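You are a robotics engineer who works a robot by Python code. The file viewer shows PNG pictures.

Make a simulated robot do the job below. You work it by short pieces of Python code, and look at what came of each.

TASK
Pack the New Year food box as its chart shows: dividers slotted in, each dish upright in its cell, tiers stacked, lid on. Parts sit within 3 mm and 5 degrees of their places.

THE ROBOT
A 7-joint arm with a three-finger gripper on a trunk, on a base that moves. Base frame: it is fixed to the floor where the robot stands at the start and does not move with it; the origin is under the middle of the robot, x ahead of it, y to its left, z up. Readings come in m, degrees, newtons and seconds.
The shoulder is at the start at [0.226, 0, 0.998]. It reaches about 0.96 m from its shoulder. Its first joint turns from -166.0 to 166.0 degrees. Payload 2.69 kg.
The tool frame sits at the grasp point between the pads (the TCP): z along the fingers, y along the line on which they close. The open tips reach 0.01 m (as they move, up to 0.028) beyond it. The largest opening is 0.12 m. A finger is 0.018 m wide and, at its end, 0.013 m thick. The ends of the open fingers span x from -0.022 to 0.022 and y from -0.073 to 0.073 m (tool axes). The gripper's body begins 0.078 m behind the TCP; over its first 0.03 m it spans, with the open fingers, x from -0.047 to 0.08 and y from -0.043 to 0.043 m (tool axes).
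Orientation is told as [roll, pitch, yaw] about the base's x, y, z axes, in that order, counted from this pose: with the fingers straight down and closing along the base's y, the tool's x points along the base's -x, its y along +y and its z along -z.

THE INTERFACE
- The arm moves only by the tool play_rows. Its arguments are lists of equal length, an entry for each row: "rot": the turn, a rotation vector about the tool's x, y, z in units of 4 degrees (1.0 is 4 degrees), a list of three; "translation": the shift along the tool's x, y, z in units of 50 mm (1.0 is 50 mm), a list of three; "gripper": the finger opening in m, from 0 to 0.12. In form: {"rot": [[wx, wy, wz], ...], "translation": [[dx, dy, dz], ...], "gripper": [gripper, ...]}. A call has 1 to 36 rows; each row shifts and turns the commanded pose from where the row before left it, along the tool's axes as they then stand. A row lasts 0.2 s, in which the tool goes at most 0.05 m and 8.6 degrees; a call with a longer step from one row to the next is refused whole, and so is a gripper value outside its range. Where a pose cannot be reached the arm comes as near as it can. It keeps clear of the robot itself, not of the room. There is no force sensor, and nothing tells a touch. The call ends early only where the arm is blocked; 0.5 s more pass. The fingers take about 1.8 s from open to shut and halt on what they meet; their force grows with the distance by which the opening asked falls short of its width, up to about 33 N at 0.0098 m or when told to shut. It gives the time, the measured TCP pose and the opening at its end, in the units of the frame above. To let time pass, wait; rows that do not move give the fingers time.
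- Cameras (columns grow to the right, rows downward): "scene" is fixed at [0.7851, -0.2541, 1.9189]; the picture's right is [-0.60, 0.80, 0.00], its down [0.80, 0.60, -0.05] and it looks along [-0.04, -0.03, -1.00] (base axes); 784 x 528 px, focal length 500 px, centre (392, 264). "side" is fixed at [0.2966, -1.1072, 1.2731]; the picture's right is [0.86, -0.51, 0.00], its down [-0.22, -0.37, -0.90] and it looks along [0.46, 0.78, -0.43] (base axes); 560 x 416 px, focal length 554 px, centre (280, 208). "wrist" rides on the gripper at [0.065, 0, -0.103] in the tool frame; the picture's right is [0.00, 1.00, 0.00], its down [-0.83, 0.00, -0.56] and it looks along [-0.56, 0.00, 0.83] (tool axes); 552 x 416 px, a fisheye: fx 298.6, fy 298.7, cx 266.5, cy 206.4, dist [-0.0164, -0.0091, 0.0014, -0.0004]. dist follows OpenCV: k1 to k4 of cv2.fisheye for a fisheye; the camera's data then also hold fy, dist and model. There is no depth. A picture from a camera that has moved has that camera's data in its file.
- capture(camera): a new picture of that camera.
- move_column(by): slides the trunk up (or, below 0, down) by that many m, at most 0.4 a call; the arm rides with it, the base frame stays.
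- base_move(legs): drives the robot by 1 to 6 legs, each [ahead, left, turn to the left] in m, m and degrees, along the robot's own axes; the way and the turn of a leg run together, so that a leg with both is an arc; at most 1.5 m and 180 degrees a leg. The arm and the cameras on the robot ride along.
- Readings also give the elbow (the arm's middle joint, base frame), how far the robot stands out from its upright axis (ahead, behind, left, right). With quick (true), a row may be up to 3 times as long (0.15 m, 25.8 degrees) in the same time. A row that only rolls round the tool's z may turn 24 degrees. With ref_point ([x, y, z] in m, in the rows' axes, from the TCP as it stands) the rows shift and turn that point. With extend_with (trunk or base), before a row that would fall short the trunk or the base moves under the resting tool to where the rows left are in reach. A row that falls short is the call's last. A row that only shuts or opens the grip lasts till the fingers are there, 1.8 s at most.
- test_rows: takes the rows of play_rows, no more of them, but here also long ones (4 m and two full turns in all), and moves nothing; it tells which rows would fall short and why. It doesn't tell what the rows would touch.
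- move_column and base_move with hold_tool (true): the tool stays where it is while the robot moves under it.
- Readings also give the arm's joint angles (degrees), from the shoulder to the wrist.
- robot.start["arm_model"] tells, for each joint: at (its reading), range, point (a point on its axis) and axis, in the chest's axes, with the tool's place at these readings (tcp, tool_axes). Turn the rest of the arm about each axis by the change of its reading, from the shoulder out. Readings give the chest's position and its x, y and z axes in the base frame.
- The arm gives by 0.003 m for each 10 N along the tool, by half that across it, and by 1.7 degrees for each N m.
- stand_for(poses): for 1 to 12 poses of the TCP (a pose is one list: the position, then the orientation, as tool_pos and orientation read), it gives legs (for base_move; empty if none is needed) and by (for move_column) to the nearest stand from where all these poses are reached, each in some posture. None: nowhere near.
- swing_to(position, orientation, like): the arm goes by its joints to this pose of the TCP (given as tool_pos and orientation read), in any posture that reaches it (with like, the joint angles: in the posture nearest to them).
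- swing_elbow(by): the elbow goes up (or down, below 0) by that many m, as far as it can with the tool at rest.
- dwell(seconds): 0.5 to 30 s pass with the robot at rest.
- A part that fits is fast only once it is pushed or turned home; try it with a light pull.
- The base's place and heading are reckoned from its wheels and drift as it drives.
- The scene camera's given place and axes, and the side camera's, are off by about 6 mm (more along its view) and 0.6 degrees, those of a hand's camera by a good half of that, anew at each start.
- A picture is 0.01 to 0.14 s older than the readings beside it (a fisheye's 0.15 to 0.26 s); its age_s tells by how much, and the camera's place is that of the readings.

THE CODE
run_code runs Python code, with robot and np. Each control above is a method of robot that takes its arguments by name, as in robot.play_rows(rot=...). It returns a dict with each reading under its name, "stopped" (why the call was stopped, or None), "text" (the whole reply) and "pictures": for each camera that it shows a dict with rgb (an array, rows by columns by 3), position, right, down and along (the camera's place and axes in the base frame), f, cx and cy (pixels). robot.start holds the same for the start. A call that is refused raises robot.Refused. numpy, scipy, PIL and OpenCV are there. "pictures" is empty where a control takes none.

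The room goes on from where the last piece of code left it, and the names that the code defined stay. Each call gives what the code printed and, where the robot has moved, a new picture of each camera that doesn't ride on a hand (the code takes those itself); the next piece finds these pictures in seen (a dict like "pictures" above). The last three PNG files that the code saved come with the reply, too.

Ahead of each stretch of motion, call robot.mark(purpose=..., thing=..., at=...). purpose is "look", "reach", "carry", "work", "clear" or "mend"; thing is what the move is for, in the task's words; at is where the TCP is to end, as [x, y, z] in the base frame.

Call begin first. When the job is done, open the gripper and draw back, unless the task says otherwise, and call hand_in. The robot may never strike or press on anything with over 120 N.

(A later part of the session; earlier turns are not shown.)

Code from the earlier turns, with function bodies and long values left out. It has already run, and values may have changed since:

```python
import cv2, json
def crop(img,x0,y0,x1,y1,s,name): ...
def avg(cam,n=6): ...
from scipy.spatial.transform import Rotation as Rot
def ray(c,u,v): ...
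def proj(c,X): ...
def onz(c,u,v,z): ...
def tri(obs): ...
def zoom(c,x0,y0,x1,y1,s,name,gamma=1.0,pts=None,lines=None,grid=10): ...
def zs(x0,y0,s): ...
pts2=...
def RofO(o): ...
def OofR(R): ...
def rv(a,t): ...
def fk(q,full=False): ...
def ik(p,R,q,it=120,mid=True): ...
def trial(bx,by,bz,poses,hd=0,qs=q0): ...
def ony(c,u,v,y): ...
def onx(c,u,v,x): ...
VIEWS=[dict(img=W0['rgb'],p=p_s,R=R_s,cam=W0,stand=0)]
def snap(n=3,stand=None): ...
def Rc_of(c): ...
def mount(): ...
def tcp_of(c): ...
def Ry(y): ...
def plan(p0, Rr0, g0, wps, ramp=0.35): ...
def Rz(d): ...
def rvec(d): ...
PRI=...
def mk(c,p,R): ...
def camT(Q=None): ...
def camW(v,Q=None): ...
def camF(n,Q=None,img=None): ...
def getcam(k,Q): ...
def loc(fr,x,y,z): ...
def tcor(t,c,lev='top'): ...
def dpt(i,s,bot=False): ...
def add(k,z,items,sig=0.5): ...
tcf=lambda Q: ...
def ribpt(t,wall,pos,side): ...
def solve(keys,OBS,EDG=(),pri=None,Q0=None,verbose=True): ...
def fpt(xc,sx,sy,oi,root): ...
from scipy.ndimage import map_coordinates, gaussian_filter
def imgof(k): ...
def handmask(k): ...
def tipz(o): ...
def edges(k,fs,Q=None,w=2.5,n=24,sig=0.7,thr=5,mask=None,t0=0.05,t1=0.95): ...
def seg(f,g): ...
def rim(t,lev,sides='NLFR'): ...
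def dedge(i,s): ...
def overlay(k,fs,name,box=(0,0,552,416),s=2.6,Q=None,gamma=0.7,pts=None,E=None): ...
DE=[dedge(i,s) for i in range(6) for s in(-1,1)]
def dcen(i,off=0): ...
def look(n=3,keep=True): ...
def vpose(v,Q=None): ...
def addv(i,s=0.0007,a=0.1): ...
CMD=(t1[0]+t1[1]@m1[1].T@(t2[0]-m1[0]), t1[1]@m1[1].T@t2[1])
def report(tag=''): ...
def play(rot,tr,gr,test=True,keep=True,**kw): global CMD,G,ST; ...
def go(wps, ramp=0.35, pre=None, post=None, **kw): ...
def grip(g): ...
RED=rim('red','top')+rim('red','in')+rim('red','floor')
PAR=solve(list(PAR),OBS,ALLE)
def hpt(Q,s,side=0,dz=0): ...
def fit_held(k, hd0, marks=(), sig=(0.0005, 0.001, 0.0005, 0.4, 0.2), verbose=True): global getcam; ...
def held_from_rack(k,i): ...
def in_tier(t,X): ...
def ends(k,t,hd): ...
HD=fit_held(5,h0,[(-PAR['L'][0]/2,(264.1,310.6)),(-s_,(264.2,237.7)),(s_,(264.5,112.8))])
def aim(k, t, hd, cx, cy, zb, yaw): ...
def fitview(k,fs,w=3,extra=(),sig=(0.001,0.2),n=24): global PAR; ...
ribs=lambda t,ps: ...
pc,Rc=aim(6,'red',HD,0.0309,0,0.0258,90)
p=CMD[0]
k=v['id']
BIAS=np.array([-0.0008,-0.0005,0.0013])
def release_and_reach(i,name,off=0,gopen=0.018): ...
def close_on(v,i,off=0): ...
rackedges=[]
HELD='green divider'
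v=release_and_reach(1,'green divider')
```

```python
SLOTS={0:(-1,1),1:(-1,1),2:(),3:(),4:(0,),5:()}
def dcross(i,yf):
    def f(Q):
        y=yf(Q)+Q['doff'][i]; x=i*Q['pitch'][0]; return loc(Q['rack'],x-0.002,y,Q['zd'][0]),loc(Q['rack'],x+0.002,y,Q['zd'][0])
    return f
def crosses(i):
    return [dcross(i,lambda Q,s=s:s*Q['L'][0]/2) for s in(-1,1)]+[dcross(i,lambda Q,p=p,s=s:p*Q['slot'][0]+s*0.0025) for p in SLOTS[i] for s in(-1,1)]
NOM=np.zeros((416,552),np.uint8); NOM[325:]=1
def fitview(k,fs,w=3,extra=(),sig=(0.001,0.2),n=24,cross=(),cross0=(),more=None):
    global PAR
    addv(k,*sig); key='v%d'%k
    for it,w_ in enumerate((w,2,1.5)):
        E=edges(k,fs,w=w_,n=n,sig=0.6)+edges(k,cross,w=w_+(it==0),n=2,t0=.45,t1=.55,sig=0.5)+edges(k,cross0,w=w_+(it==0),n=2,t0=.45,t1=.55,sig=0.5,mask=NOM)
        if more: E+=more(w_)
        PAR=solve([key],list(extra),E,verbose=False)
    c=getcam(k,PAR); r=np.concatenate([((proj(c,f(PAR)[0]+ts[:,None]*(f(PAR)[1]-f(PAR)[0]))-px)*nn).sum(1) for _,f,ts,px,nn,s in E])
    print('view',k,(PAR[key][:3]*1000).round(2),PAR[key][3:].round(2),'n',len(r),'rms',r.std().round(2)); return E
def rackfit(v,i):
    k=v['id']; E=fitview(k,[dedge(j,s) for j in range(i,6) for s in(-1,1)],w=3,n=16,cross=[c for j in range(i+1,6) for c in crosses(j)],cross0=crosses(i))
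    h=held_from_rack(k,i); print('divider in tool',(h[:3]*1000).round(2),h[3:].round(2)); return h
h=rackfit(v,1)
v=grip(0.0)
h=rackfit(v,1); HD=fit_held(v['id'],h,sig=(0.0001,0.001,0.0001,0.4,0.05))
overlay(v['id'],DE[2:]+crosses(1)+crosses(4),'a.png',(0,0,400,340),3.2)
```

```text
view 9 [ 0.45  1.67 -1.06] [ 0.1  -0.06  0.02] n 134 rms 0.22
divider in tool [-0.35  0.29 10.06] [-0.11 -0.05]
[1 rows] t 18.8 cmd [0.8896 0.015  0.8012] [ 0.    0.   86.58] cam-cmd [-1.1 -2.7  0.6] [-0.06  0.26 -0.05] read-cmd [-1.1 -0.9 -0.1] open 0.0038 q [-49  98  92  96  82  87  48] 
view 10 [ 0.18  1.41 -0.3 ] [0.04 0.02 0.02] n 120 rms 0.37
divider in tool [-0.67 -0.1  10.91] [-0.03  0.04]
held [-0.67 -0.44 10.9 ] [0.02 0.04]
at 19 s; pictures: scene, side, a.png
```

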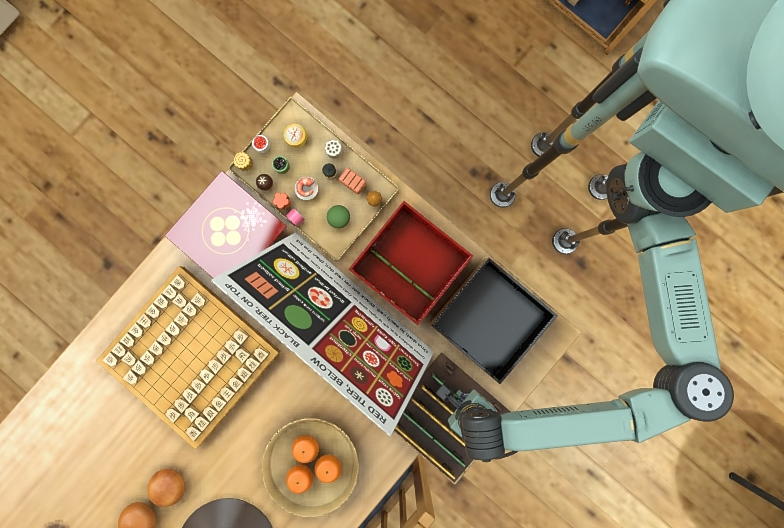

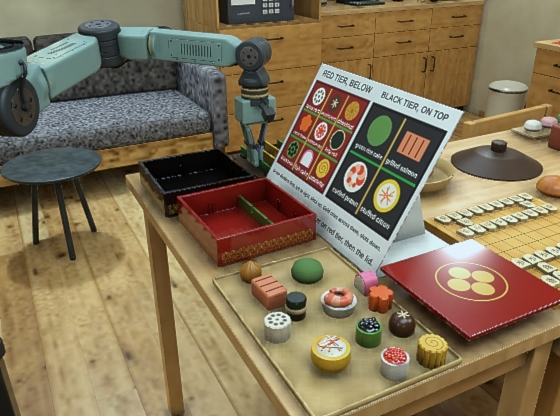

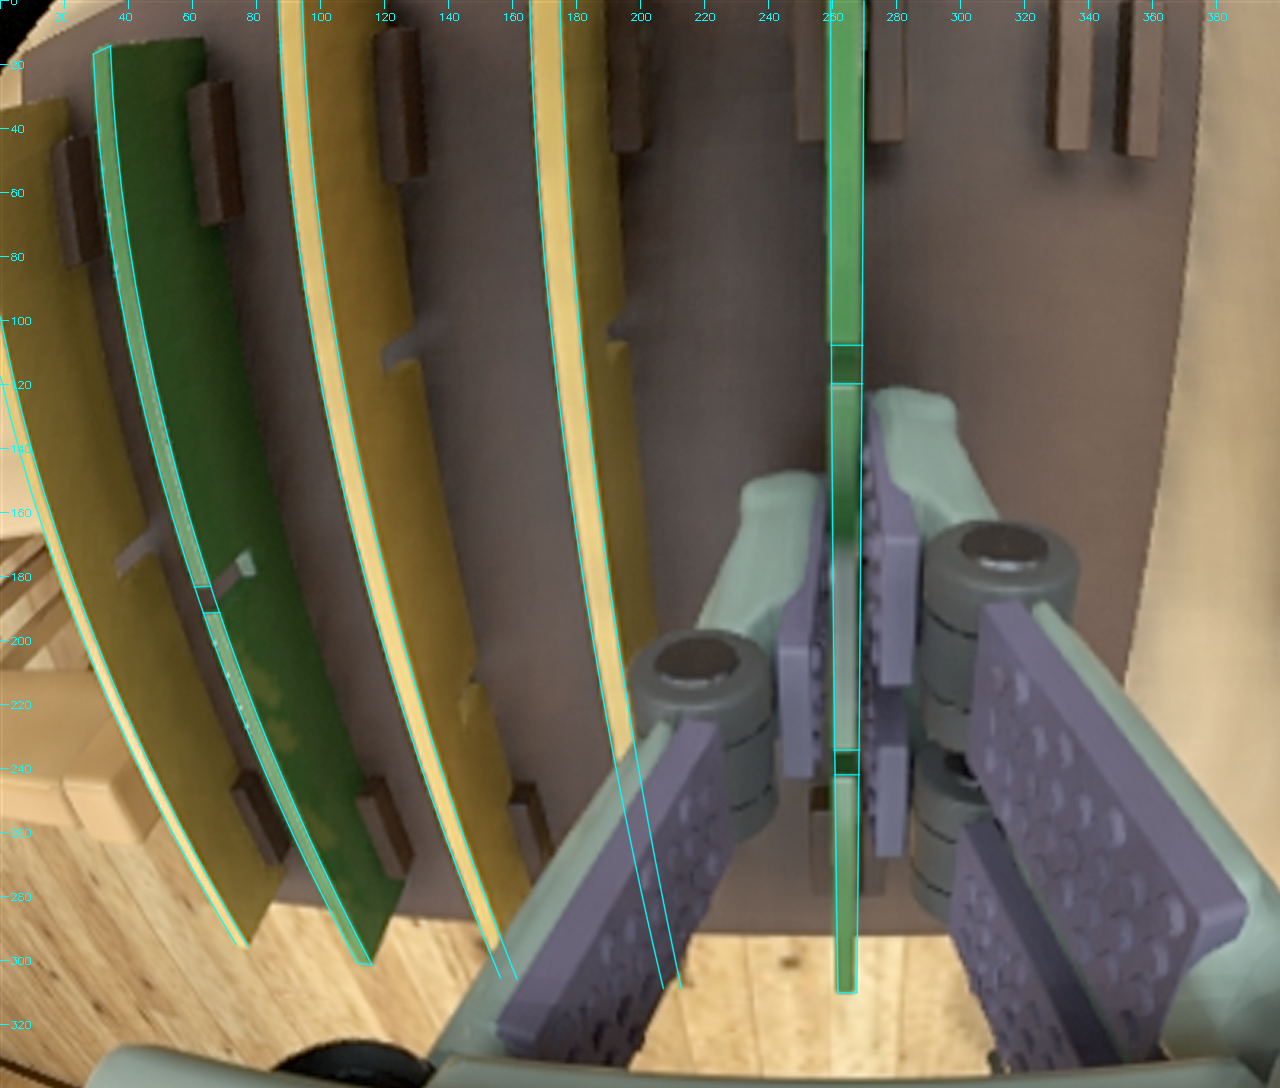

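```python
MCL=np.zeros((416,552),np.uint8)
for poly in([(605,395),(640,385),(675,390),(675,630),(635,635),(630,665),(595,690),(585,720),(520,870),(330,870),(510,600),(510,530),(560,510),(580,470)],
 [(700,320),(770,320),(810,425),(875,445),(878,520),(1080,810),(1220,830),(1220,880),(820,880),(770,750),(737,730),(737,695),(700,695)],[(672,0),(704,0),(700,810),(676,810)],[(0,900),(90,845),(330,850),(360,860),(1000,860),(1280,850),(1435,1000),(1435,1081),(0,1081)]):
    cv2.fillPoly(MCL,[np.round(np.array(poly)/2.6).astype(np.int32)],1)
yy,xx=np.mgrid[:416,:552]; MCL[np.hypot(xx-266.5,yy-206.4)>315]=1; MCL=cv2.dilate(MCL,np.ones((7,7),np.uint8))
_hm=handmask
def handmask(k): return MCL if VIEWS[k].get('open',0.12)<0.007 else _hm(k)
def carry_div(i,t,cx,cy,yaw,hd,name):
    Q=dict(PAR,hd=hd); Rd=rvec([0,0,hd[3]])@rvec([0,-hd[4],0]); Rw=Ry(PAR[t][2]+yaw)@Rd.T
    tg=loc(PAR[t],cx,cy,PAR['zf'][0]+0.056)-Rw@hpt(Q,0,0,0.025)-BIAS
    robot.mark(purpose='carry',thing=name,at=(tg-[0,0,0.056]).tolist())
    p=CMD[0]; w=[dict(p=p+[0,0,0.02],v=0.10,r=0.004),dict(p=[p[0],p[1],0.882],r=0.03)]
    if i>=2: w.append(dict(p=[0.80,p[1],0.882],r=0.05))
    w+=[dict(p=[tg[0],tg[1],0.882],R=Rw,r=0.02),dict(p=tg,v=0.06)]
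    return go(w)
def tierfit(v,t,hd,more=(),cross=(),w=3,show=True):
    k=v['id']; E=fitview(k,rim(t,'top')+rim(t,'in')+list(more),n=40,w=w,cross=cross); ends(k,t,hd); return E
v=carry_div(1,'red',-0.031,0,90,HD,'green divider')
HD=fit_held(v['id'],HD,sig=(0.0001,0.001,0.0001,0.4,0.05))
E=tierfit(v,'red',HD)
overlay(v['id'],RED,'a.png',(40,0,552,340),2.7,pts=ribs('red',(-1,1)))
```

```text
[13 rows] t 21.8 cmd [ 0.684  -0.2651  0.8596] [ 0.    0.04 88.24] cam-cmd [-2.  -0.6  1.3] [ 0.05  0.36 -0.24] read-cmd [-0.5  1.2  0.4] open 0.0038 q [-22 106  84 117  73  87  -4] 
held [-0.67 -0.31 10.88] [0.1  0.04]
view 11 [ 2.16  1.5  -0.11] [-0.2  -0.03 -0.16] n 176 rms 0.33
bottom ends in tier mm [[-29.62, 92.26, 55.67], [-31.18, -89.62, 56.18]] tool [ 0.32  0.2  87.83] pose-cmd [0.18 0.89 1.22]
at 22 s; pictures: scene, side, a.png
```

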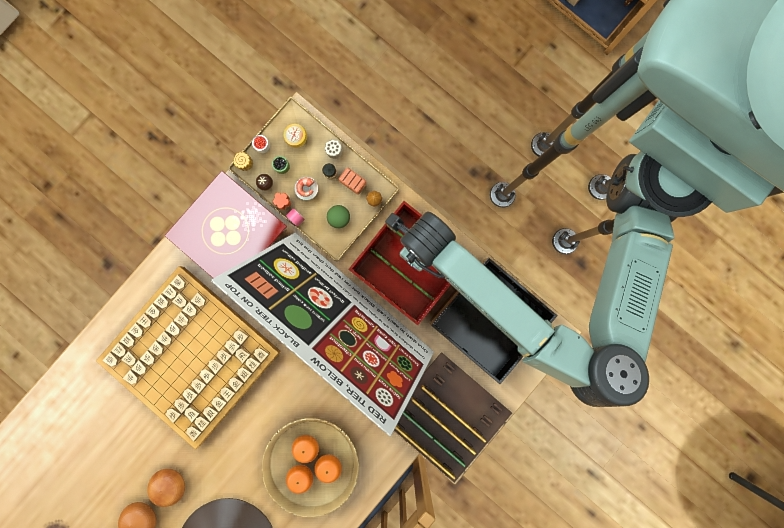

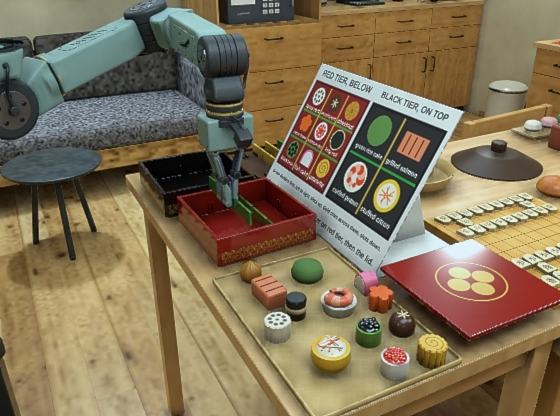

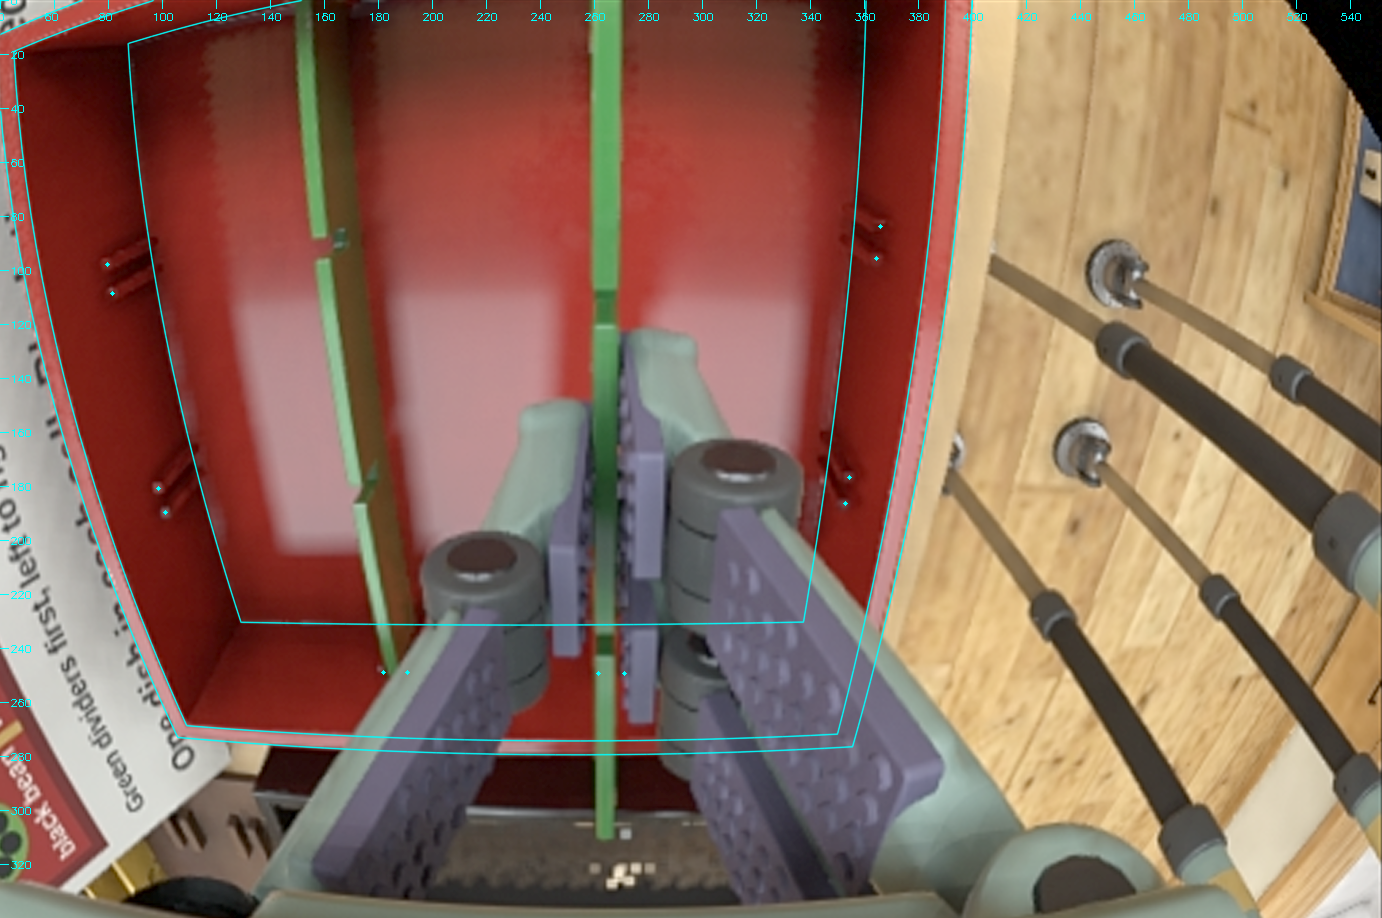

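```python
def lower_to(v,t,hd,cx,cy,zb,yaw,first=0.003):
    pc,Rc=aim(v['id'],t,hd,cx,cy,zb,yaw)
    return go([dict(p=[pc[0],pc[1],CMD[0][2]-first],R=Rc,v=0.015,r=0.001),dict(p=pc,v=0.05)])
v=lower_to(v,'red',HD,-0.031,0,0.0275,90)
E=tierfit(v,'red',HD)
overlay(v['id'],RED,'a.png',(0,0,552,340),2.5,pts=ribs('red',(-1,1)))
overlay(v['id'],[],'b.png',(235,245,295,320),10,pts=ribs('red',(-1,1)),gamma=0.6)
```

```text
[6 rows] t 23.3 cmd [ 0.6832 -0.2665  0.8311] [-0.32 -0.12 88.73] cam-cmd [-1.5 -0.8  1.6] [-0.17 -0.02  0.  ] read-cmd [-0.3 -1.5  0.8] open 0.0038 q [-21 105  88 119  77  85  -6] 
view 12 [-0.26  2.17 -2.13] [ 1.3  -0.87 -1.2 ] n 125 rms 0.53
bottom ends in tier mm [[-31.0, 92.14, 27.9], [-33.46, -89.69, 23.71]] tool [-1.17 -1.28 87.54] pose-cmd [-1.79  1.37 -0.52]
at 23 s; pictures: scene, side, a.png, b.png
```

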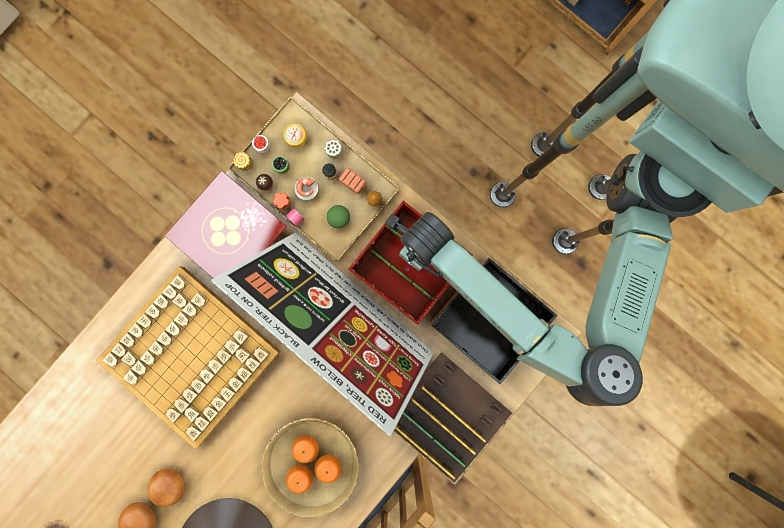

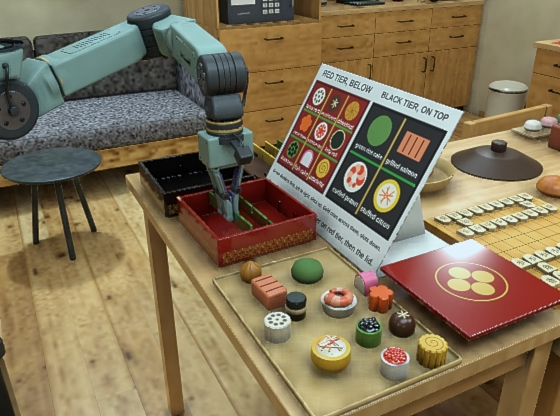

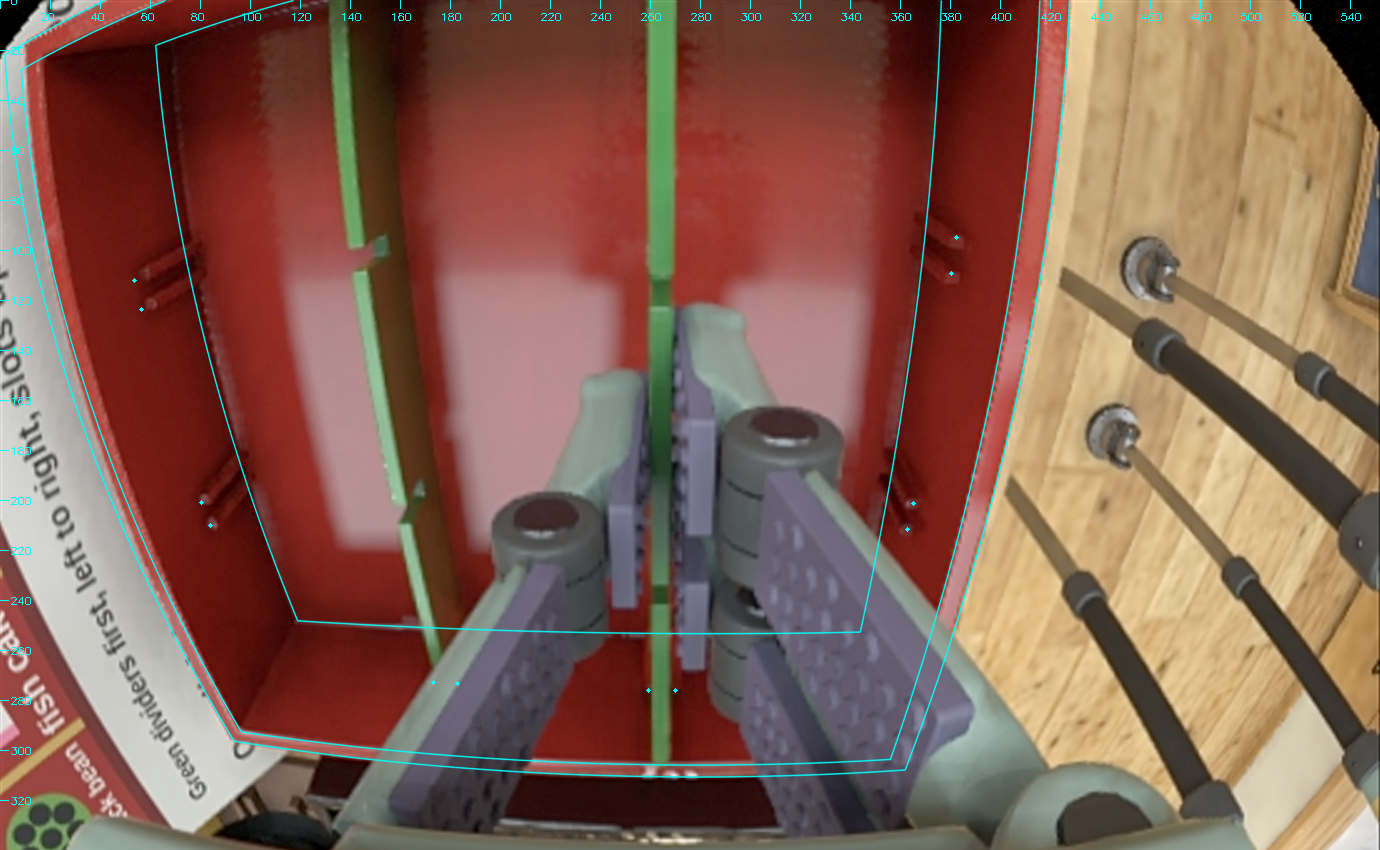

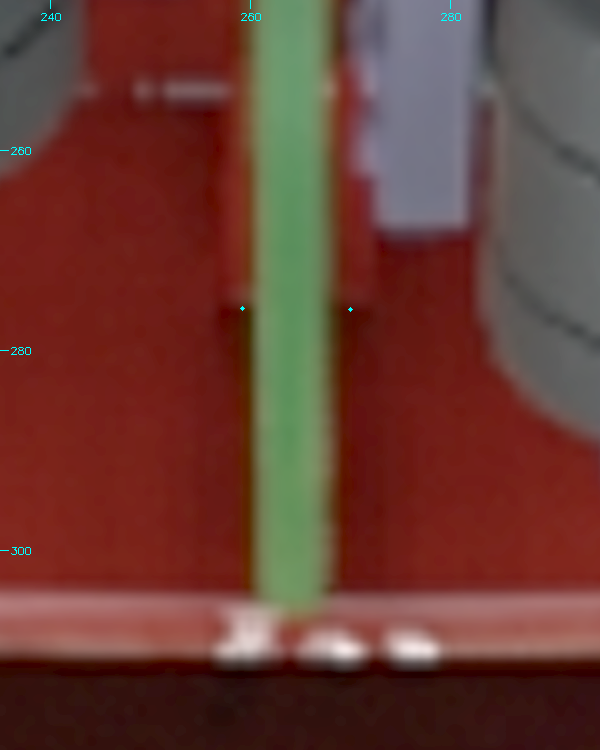

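```python
def gradimg(k):
    im=gaussian_filter(255*(imgof(k)/255.)**0.7,(0.9,0.9,0)); return np.gradient(im,axis=1),np.gradient(im,axis=0)
def coarse(k,fs,rng=(0.003,0.003,0.003),step=0.0005,Q=None,mask=None,n=30):
    Q=Q or PAR; c=getcam(k,Q); gx,gy=gradimg(k); mask=handmask(k) if mask is None else mask
    X=[];N=[]
    for f in fs:
        A,B=f(Q); ts=np.linspace(.05,.95,n); P3=A+ts[:,None]*(B-A); p=proj(c,P3); d=proj(c,P3+1e-3*(B-A))-p; d/=np.linalg.norm(d,axis=1)[:,None]
        ok=(p[:,0]>8)&(p[:,0]<543)&(p[:,1]>8)&(p[:,1]<407); ok[ok]=mask[p[ok,1].astype(int),p[ok,0].astype(int)]==0
        X.append(P3[ok]);N.append(np.c_[-d[ok,1],d[ok,0]])
    X=np.concatenate(X);N=np.concatenate(N)
    D=np.array(np.meshgrid(*[np.arange(-r,r+1e-9,step) for r in rng],indexing='ij')).reshape(3,-1).T
    p=proj(c,X[None]-D[:,None]).astype(np.float32)
    GX=cv2.remap(gx.astype(np.float32),p[...,0],p[...,1],cv2.INTER_LINEAR);GY=cv2.remap(gy.astype(np.float32),p[...,0],p[...,1],cv2.INTER_LINEAR)
    g=np.linalg.norm(GX*N[None,:,0,None]+GY*N[None,:,1,None],axis=2); sc=np.sqrt(np.minimum(g,25)).mean(1)
    return D[sc.argmax()]
def fitview(k,fs,w=2,extra=(),sig=(0.0015,0.2),n=24,cross=(),cross0=(),rng=(0.004,0.004,0.003)):
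    global PAR
    addv(k,*sig); key='v%d'%k; v=VIEWS[k]
    if 'cmd' in v and 'st%d'%v['stand'] not in PAR:   # start half way between the camera's reading and the commanded pose
        p,R=tcp_of(v['cam']); d=np.r_[(v['cmd'][0]+BIAS-p)*0.5,Rot.from_matrix(v['cmd'][1]@R.T).as_rotvec(degrees=True)*0.2]
        PAR[key]=d.copy(); PRI[key]=(d.copy(),PRI[key][1])
    PAR[key][:3]+=coarse(k,fs,rng)
    for it,w_ in enumerate((w,1.5,1.5)):
        E=edges(k,fs,w=w_,n=n,sig=0.6)+edges(k,cross,w=w_+1.5*(it==0),n=2,t0=.45,t1=.55,sig=0.5)+edges(k,cross0,w=w_+1.5*(it==0),n=2,t0=.45,t1=.55,sig=0.5,mask=NOM)
        PAR=solve([key],list(extra),E,verbose=False)
    c=getcam(k,PAR); r=np.concatenate([((proj(c,f(PAR)[0]+ts[:,None]*(f(PAR)[1]-f(PAR)[0]))-px)*nn).sum(1) for _,f,ts,px,nn,s in E])
    print('view',k,(PAR[key][:3]*1000).round(2),PAR[key][3:].round(2),'n',len(r),'rms',r.std().round(2)); return E
# placed dividers: [place at - end, place at + end, lengthwise shift]
def ppt(Q,t,key,along,s,side=0,dz=0):
    a_,b_,o=Q[key]; c=a_+(b_-a_)*(s/0.182+0.5)+side*Q['dth'][0]/2; z=Q['zf'][0]+0.025+dz
    return loc(Q[t],c,s+o,z) if along=='y' else loc(Q[t],s+o,c,z)
def pedges(t,key,along): return [(lambda Q,s=s:(ppt(Q,t,key,along,-0.087,s),ppt(Q,t,key,along,0.087,s))) for s in(-1,1)]
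def pcross(t,key,along,slots): return [(lambda Q,y=p*0.0312+s*0.0025:(ppt(Q,t,key,along,y,-1),ppt(Q,t,key,along,y,1))) for p in slots for s in(-1,1)]
def fitplaced(k,t,key,along,slots,c):
    global PAR
    PAR[key]=np.array([c,c,0.]); PRI[key]=(np.array([c,c,0.]),0.001)
    for w_ in(2,1.5):
        E=edges(k,pedges(t,key,along),w=w_,n=30)+edges(k,pcross(t,key,along,slots),w=w_+1,n=2,t0=.45,t1=.55)
        PAR=solve([key],[],E,verbose=False)
    print(key,(PAR[key]*1000).round(2))
fitplaced(11,'red','g0','y',(-1,1),0.0312)
def held_marks(k,hd,ss):
    # find cross edges along the held divider near where they are expected
    Q=dict(PAR,hd=hd); global getcam; g0=getcam; getcam=lambda kk,Q:camT(Q)
    try: E=edges(k,[(lambda Q,s=s:(hpt(Q,s,-1),hpt(Q,s,1))) for s in ss],Q,w=5,n=1,t0=.5,t1=.5,mask=NOM)
    finally: getcam=g0
    return [(e[1].__defaults__[0],e[3][0]) for e in E]
mk_=held_marks(12,HD,[-0.091,-0.0337,-0.0287,0.0287,0.0337]); print(mk_)
print(held_marks(11,HD,[-0.091,-0.0337,-0.0287,0.0287,0.0337]))
HD2=fit_held(12,HD,mk_,sig=(0.001,0.001,0.0007,0.4,3))
E=tierfit(VIEWS[12],'red',HD2,more=pedges('red','g0','y'),cross=pcross('red','g0','y',(-1,1)),w=2)
overlay(12,RED+pedges('red','g0','y'),'a.png',(0,0,552,340),2.5,pts=ribs('red',(-1,1)))
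```

```text
g0 [31.83 31.83  0.13]
[(-0.091, array([264.00109032, 310.7678676 ])), (-0.0337, array([263.94720062, 241.4636325 ])), (-0.0287, array([263.9464616, 233.8360841])), (0.0287, array([264.07592669, 122.39460368])), (0.0337, array([264.1045776 , 111.48618459]))]
[(-0.091, array([264.00142395, 310.65114134])), (-0.0337, array([263.94456844, 242.56161912])), (-0.0287, array([263.94435198, 234.74085386])), (0.0287, array([264.07905039, 119.8387638 ])), (0.0337, array([264.10922506, 107.2776534 ]))]
held [-1.52 -0.25 10.67] [ 0.06 -0.64]
view 12 [1.8  1.96 0.83] [-0.17 -0.15 -0.4 ] n 260 rms 0.35
bottom ends in tier mm [[-30.74, 91.96, 27.58], [-30.58, -89.92, 30.29]] tool [-0.5   0.21 88.34] pose-cmd [0.28 1.16 2.44]
at 23 s; pictures: a.png
```

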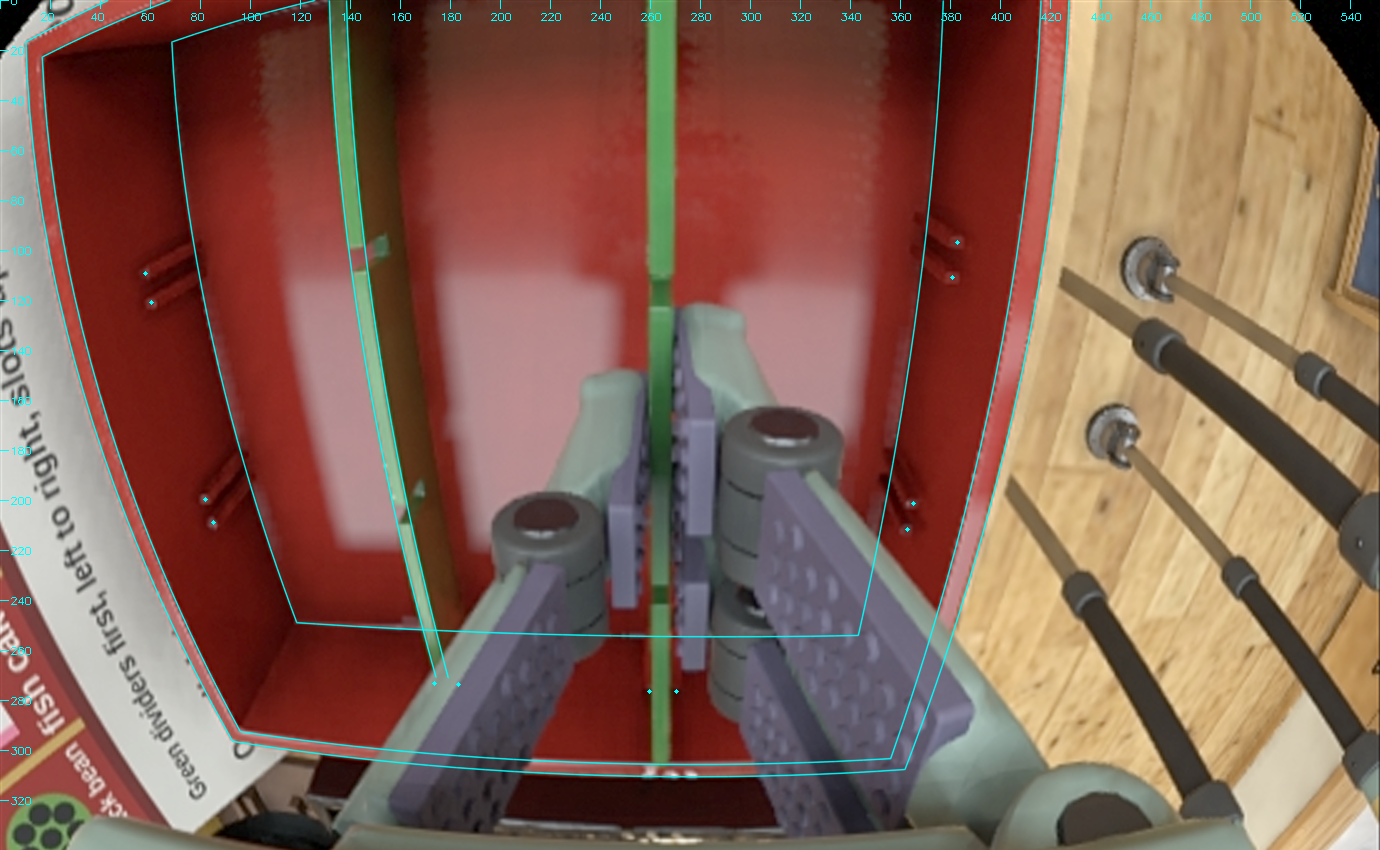

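```python
mk_[0]=(-0.091,np.array([264.0,306.3]))
HD2=fit_held(12,HD,mk_,sig=(0.002,0.001,0.001,0.4,5))
Q=dict(PAR,hd=HD2)
print([(proj(camT(),hpt(Q,s))-px).round(2) for s,px in mk_])
def hpt(Q,s,side=0,dz=0):
    x,y,z,a_,b_=Q['hd']; b_=np.radians(b_); return np.array([x+s*np.cos(b_)-dz*np.sin(b_),y+np.radians(a_)*s+side*Q['dth'][0]/2,z+np.sin(b_)*s+dz*np.cos(b_)])
ends(12,'red',HD2)
p,R=vpose(VIEWS[12]); print([(in_tier('red',p+R@hpt(Q,s))*1000).round(1) for s in(-.091,.091)])
sd=avg('side',3); zoom(sd,170,160,320,260,8,'a.png',0.7)
```

```text
held [-1.05 -0.25  9.9 ] [ 0.08 -2.79]
[array([ 0.16, -0.17]), array([0.14, 0.16]), array([0.14, 0.4 ]), array([0.09, 0.23]), array([ 0.08, -0.92])]
bottom ends in tier mm [[-30.68, 90.16, 24.98], [-30.65, -91.49, 34.51]] tool [-0.5   0.21 88.34] pose-cmd [0.28 1.16 2.44]
[array([-30.9,  91.5,  49.9]), array([-30.9, -90.2,  59.5])]
at 23 s; pictures: a.png
```

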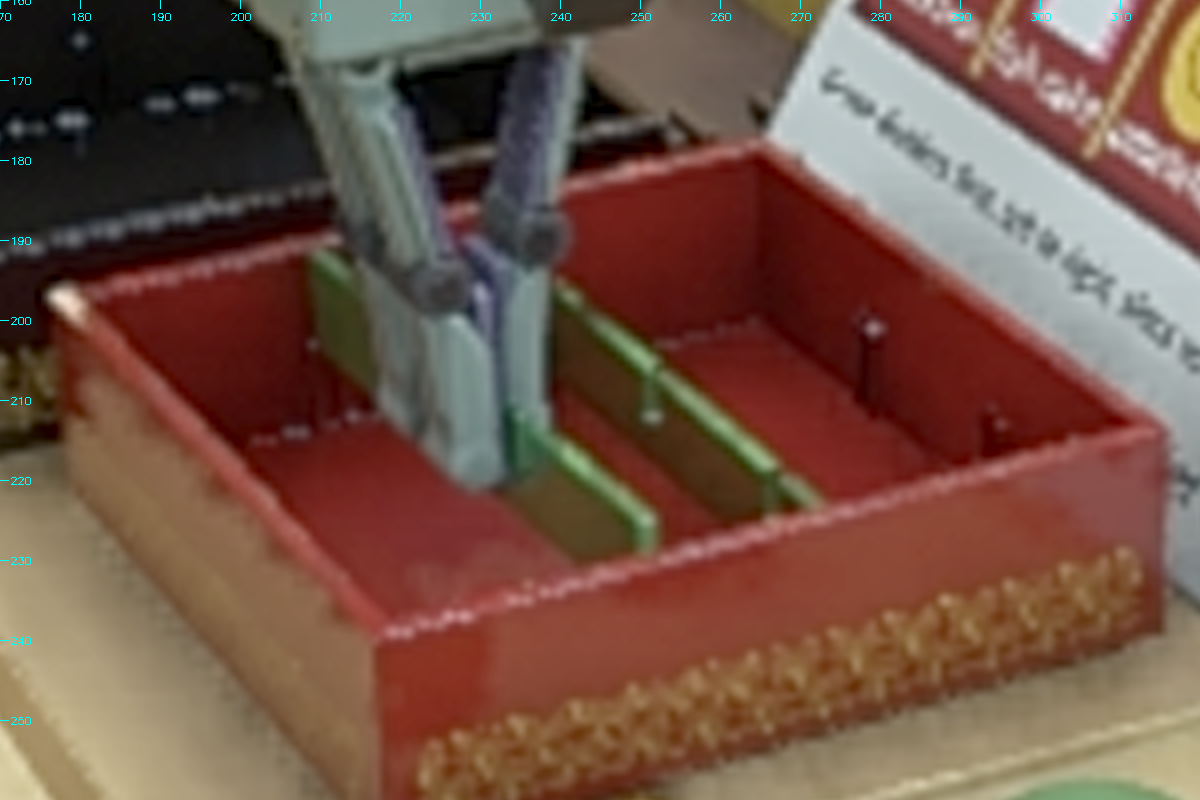

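```python
HD=HD2
pc,Rc=aim(12,'red',HD,-0.031,0.0003,0.0265,90); print(pc,OofR(Rc))
v=go([dict(p=pc,R=Rc,v=0.008)],ramp=0.3)
k=v['id']
mk_=held_marks(k,HD,[-0.0337,-0.0287,0.0287,0.0337]); print(mk_)
G0=dict(more=pedges('red','g0','y'),cross=pcross('red','g0','y',(-1,1)),w=2)
E=tierfit(v,'red',HD,**G0)
overlay(k,RED+pedges('red','g0','y'),'a.png',(0,0,552,340),2.5,pts=ribs('red',(-1,1)))
overlay(v['id'],[],'b.png',(235,245,295,320),10,pts=ribs('red',(-1,1)),gamma=0.6)
```

```text
[ 0.68309992 -0.26737479  0.82786672] [ 0.15111544 -3.12853959 88.69612097]
[4 rows] t 24.5 cmd [ 0.6831 -0.2674  0.8279] [ 0.15 -3.13 88.7 ] cam-cmd [-1.1 -0.8  1.6] [-0.    0.28  0.04] read-cmd [-0.6 -1.8  0.8] open 0.0038 q [-19 105  89 117  76  87  -6] 
[(-0.0337, array([264.08806896, 241.46557247])), (-0.0287, array([264.08521786, 233.9322114 ])), (0.0287, array([264.16313991, 122.41581451])), (0.0337, array([264.18431183, 111.7816207 ]))]
view 13 [ 1.28  2.03 -0.43] [-0.53 -0.35 -0.34] n 251 rms 0.37
bottom ends in tier mm [[-31.3, 91.19, 24.91], [-30.98, -90.7, 25.53]] tool [ 0.06 -2.6  88.4 ] pose-cmd [0.18 1.23 1.17]
at 25 s; pictures: scene, side, a.png, b.png
```

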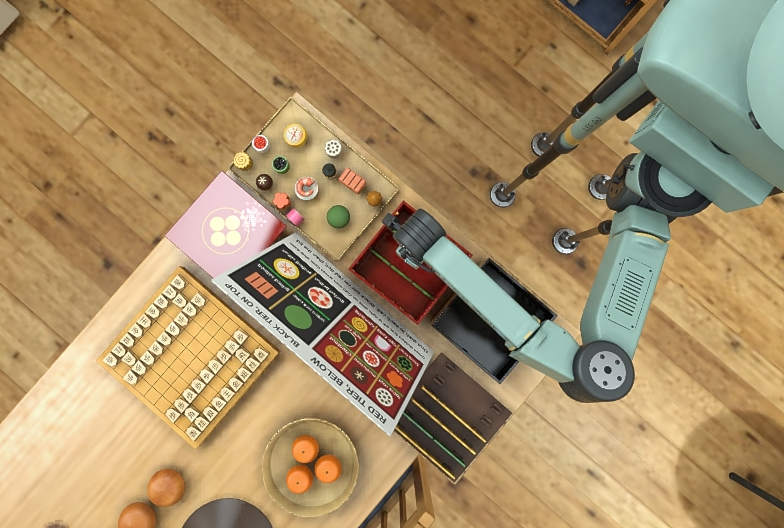

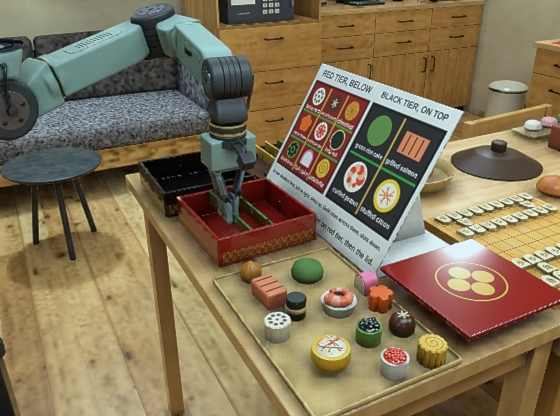

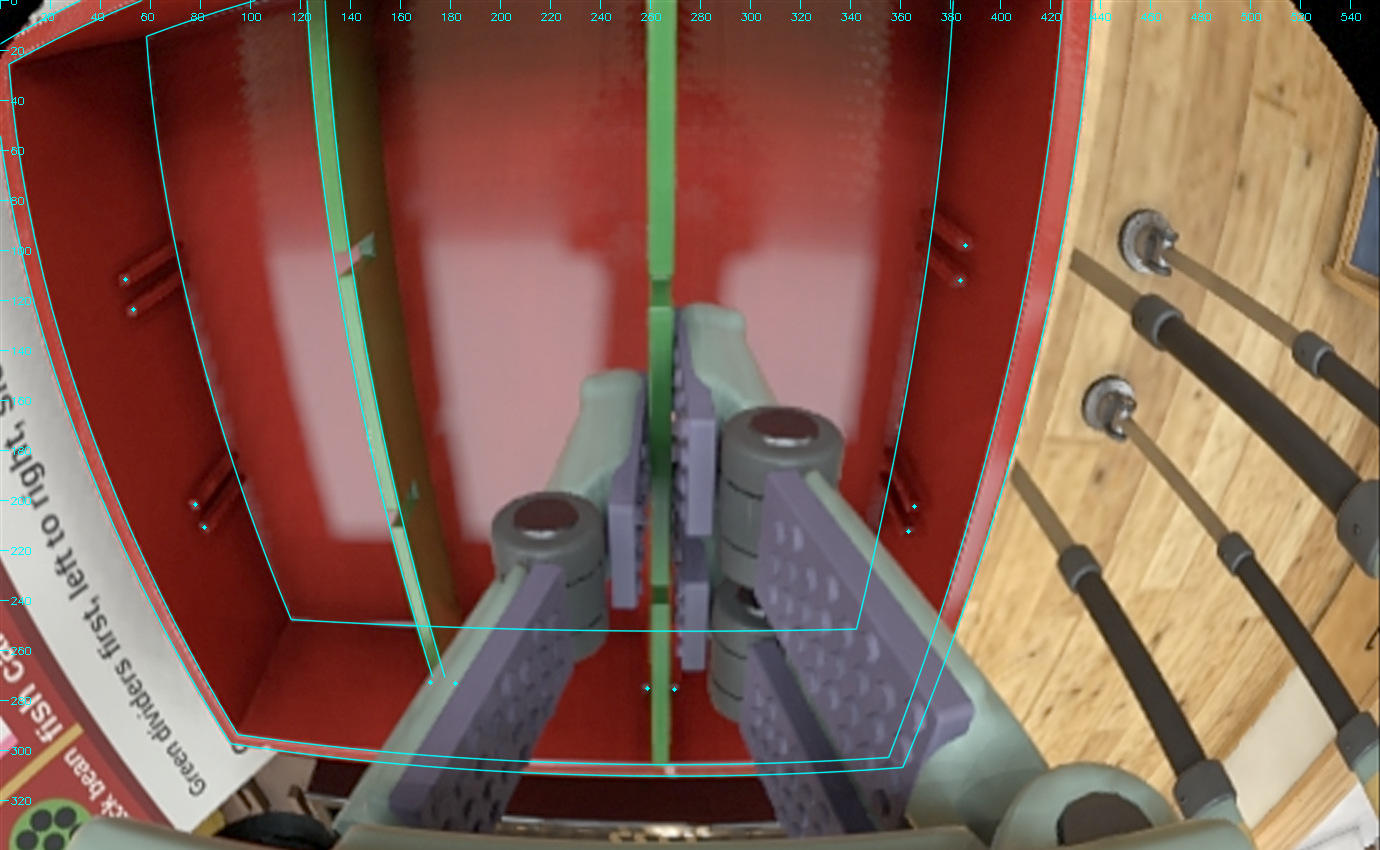

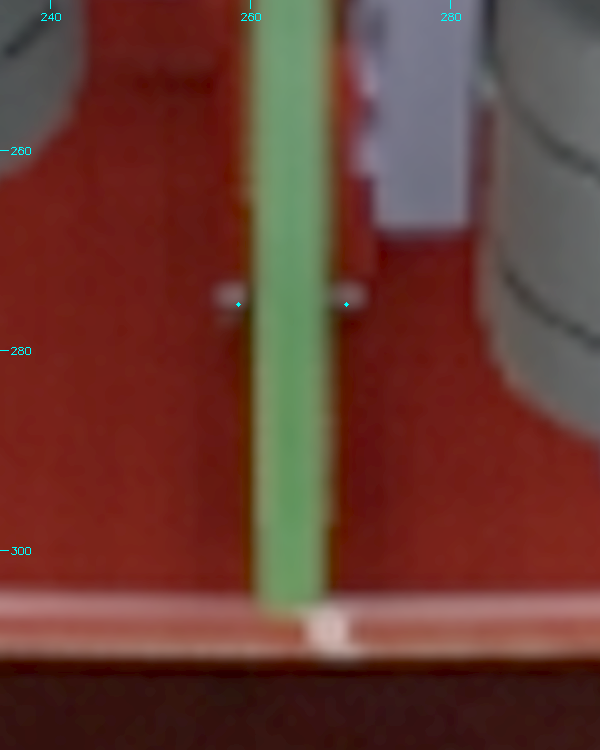

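```python
def insert(v,t,hd,depth=None,name='green divider'):
    p=CMD[0]; pp,R=vpose(v); zb=in_tier(t,pp+R@hpt(dict(PAR,hd=hd),0,0,0.025))[2]
    d=zb if depth is None else depth
    robot.mark(purpose='work',thing=name,at=(p-[0,0,d]).tolist())
    return go([dict(p=p+[0,0,-0.006],v=0.02,r=0.001),dict(p=p+[0,0,-d],v=0.04)])
v=insert(v,'red',HD); k=v['id']
print(held_marks(k,HD,[-0.091,-0.0337,-0.0287,0.0287,0.0337]))
E=tierfit(v,'red',HD,**G0)
overlay(k,RED+pedges('red','g0','y'),'a.png',(0,0,552,340),2.5,pts=ribs('red',(-1,1)))
```

```text
[6 rows] t 25.9 cmd [ 0.6831 -0.2674  0.8026] [ 0.15 -3.13 88.7 ] cam-cmd [-1.7 -1.6  2.8] [-0.38  0.25  0.02] read-cmd [-1.2 -1.1  1.6] open 0.0038 q [-18 104  92 118  78  85  -7] 
[(-0.091, array([264.15932224, 306.51917602])), (-0.0337, array([264.08810329, 241.45099576])), (-0.0287, array([264.08529387, 233.89918703])), (0.0287, array([264.16311709, 122.43325505])), (0.0337, array([264.18415765, 111.91077709]))]
view 14 [1.58 1.79 2.17] [ 0.24 -0.16 -0.36] n 189 rms 0.36
bottom ends in tier mm [[-31.63, 90.34, 4.09], [-31.45, -91.55, 3.47]] tool [ 0.24 -2.99 88.35] pose-cmd [-0.15  0.16  4.94]
at 26 s; pictures: scene, side, a.png
```

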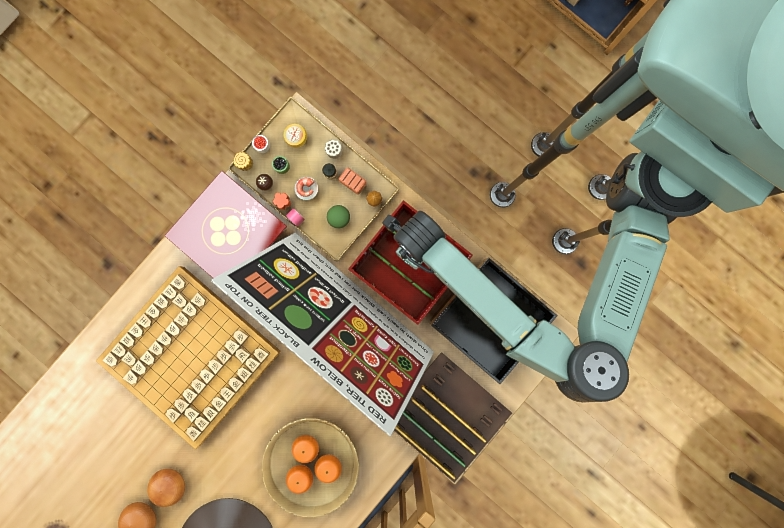

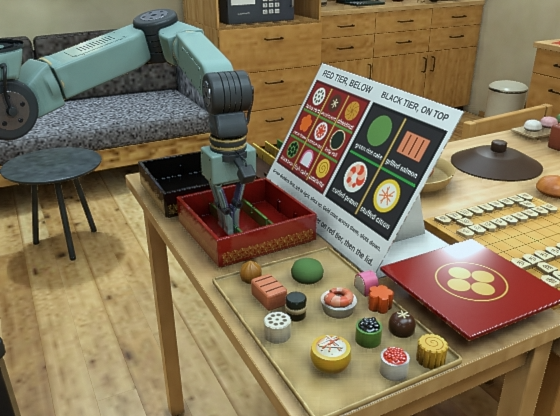

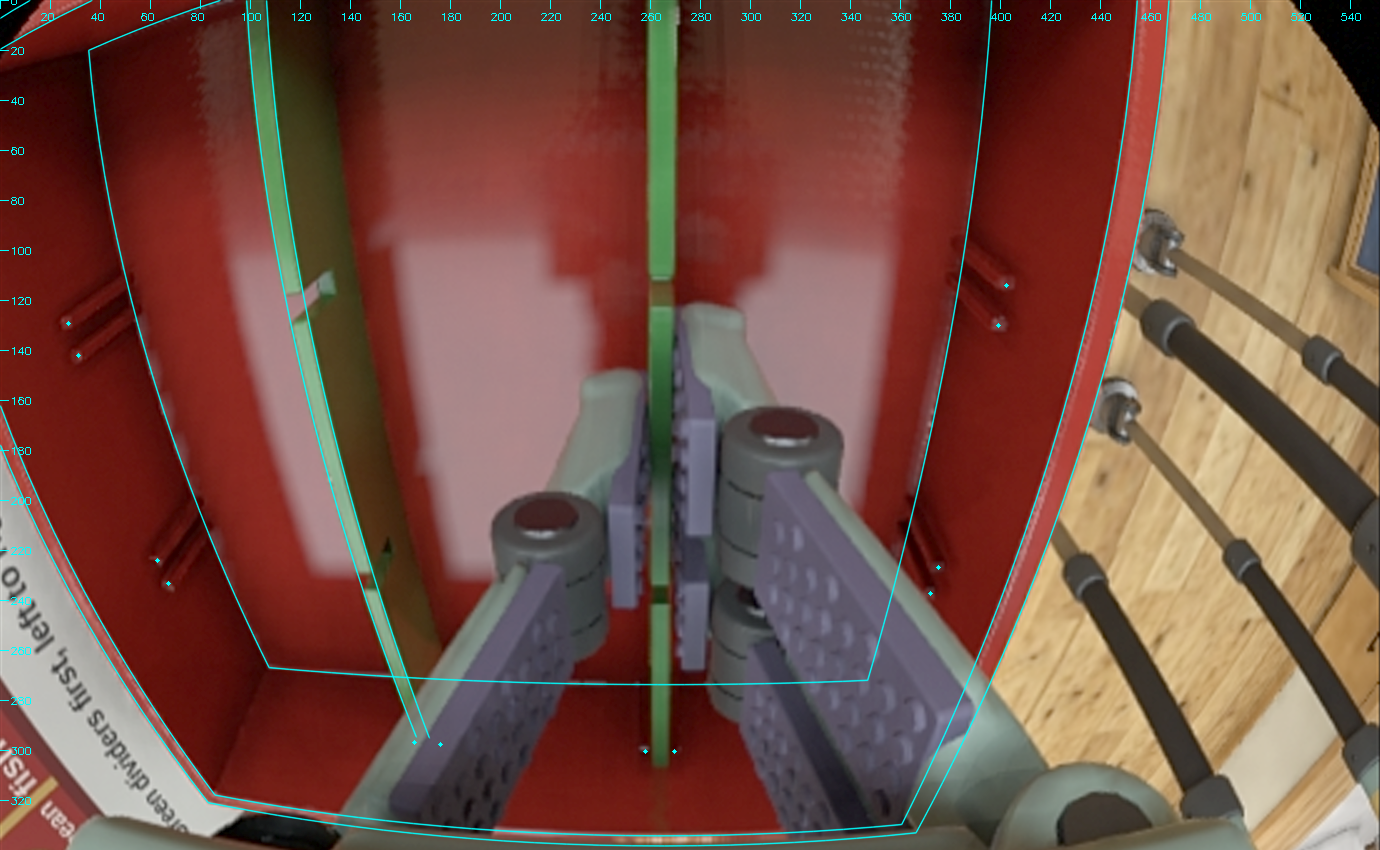

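```python
def ppt(Q,t,key,along,s,side=0,dz=0):
    g=Q[key]; a_,b_,o=g[:3]; c=a_+(b_-a_)*(s/0.182+0.5)+side*Q['dth'][0]/2; z=Q['zf'][0]+0.025+dz+((g[3]+(g[4]-g[3])*(s/0.182+0.5)) if len(g)>3 else 0)
    return loc(Q[t],c,s+o,z) if along=='y' else loc(Q[t],s+o,c,z)
PAR['g0']=np.r_[PAR['g0'][:3],0,0]; PRI['g0']=(np.array([0.0312,0.0312,0,0,0]),np.array([.001,.001,.001,.004,.004]))
EE=[]
for k in(11,12,13,14):
    EE+=edges(k,rim('red','top')+rim('red','in')+pedges('red','g0','y'),w=1.5,n=30,sig=0.6)+edges(k,pcross('red','g0','y',(-1,1)),w=2,n=2,t0=.45,t1=.55,sig=0.4)
Q=solve(['g0','v11','v12','v13','v14'],[],EE)
bot=[(lambda Q:(ppt(Q,'red','g0','y',-0.087,-1,-0.025),ppt(Q,'red','g0','y',0.087,-1,-0.025)))]
overlay(14,pedges('red','g0','y')+bot,'a.png',(70,0,200,300),4.5,Q=Q,gamma=0.6)
overlay(14,[],'b.png',(235,255,295,320),10,pts=ribs('red',(-1,1)),gamma=0.6)
sd=avg('side',3); zoom(sd,170,160,320,260,8,'c.png',0.7)
```

```text
rms 0.62
  g0 [0.0316 0.0318 0.0002 0.0005 0.0001] +- [0.0005 0.0002 0.0002 0.0012 0.0004]
  v11 [ 0.0022  0.0016 -0.0001 -0.2292 -0.0438 -0.1797] +- [0.0002 0.0002 0.0001 0.0765 0.1254 0.0526]
  v12 [ 0.0019  0.002   0.0009 -0.156  -0.1033 -0.3894] +- [0.0001 0.0002 0.0001 0.0654 0.103  0.0558]
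  v13 [ 0.0013  0.0021 -0.0004 -0.523  -0.32   -0.3359] +- [0.0001 0.0002 0.0001 0.066  0.1048 0.0552]
  v14 [ 0.0016  0.0019  0.0023  0.2462 -0.0921 -0.3395] +- [0.0001 0.0002 0.0001 0.085  0.1061 0.0658]
at 26 s; pictures: a.png, b.png, c.png
```

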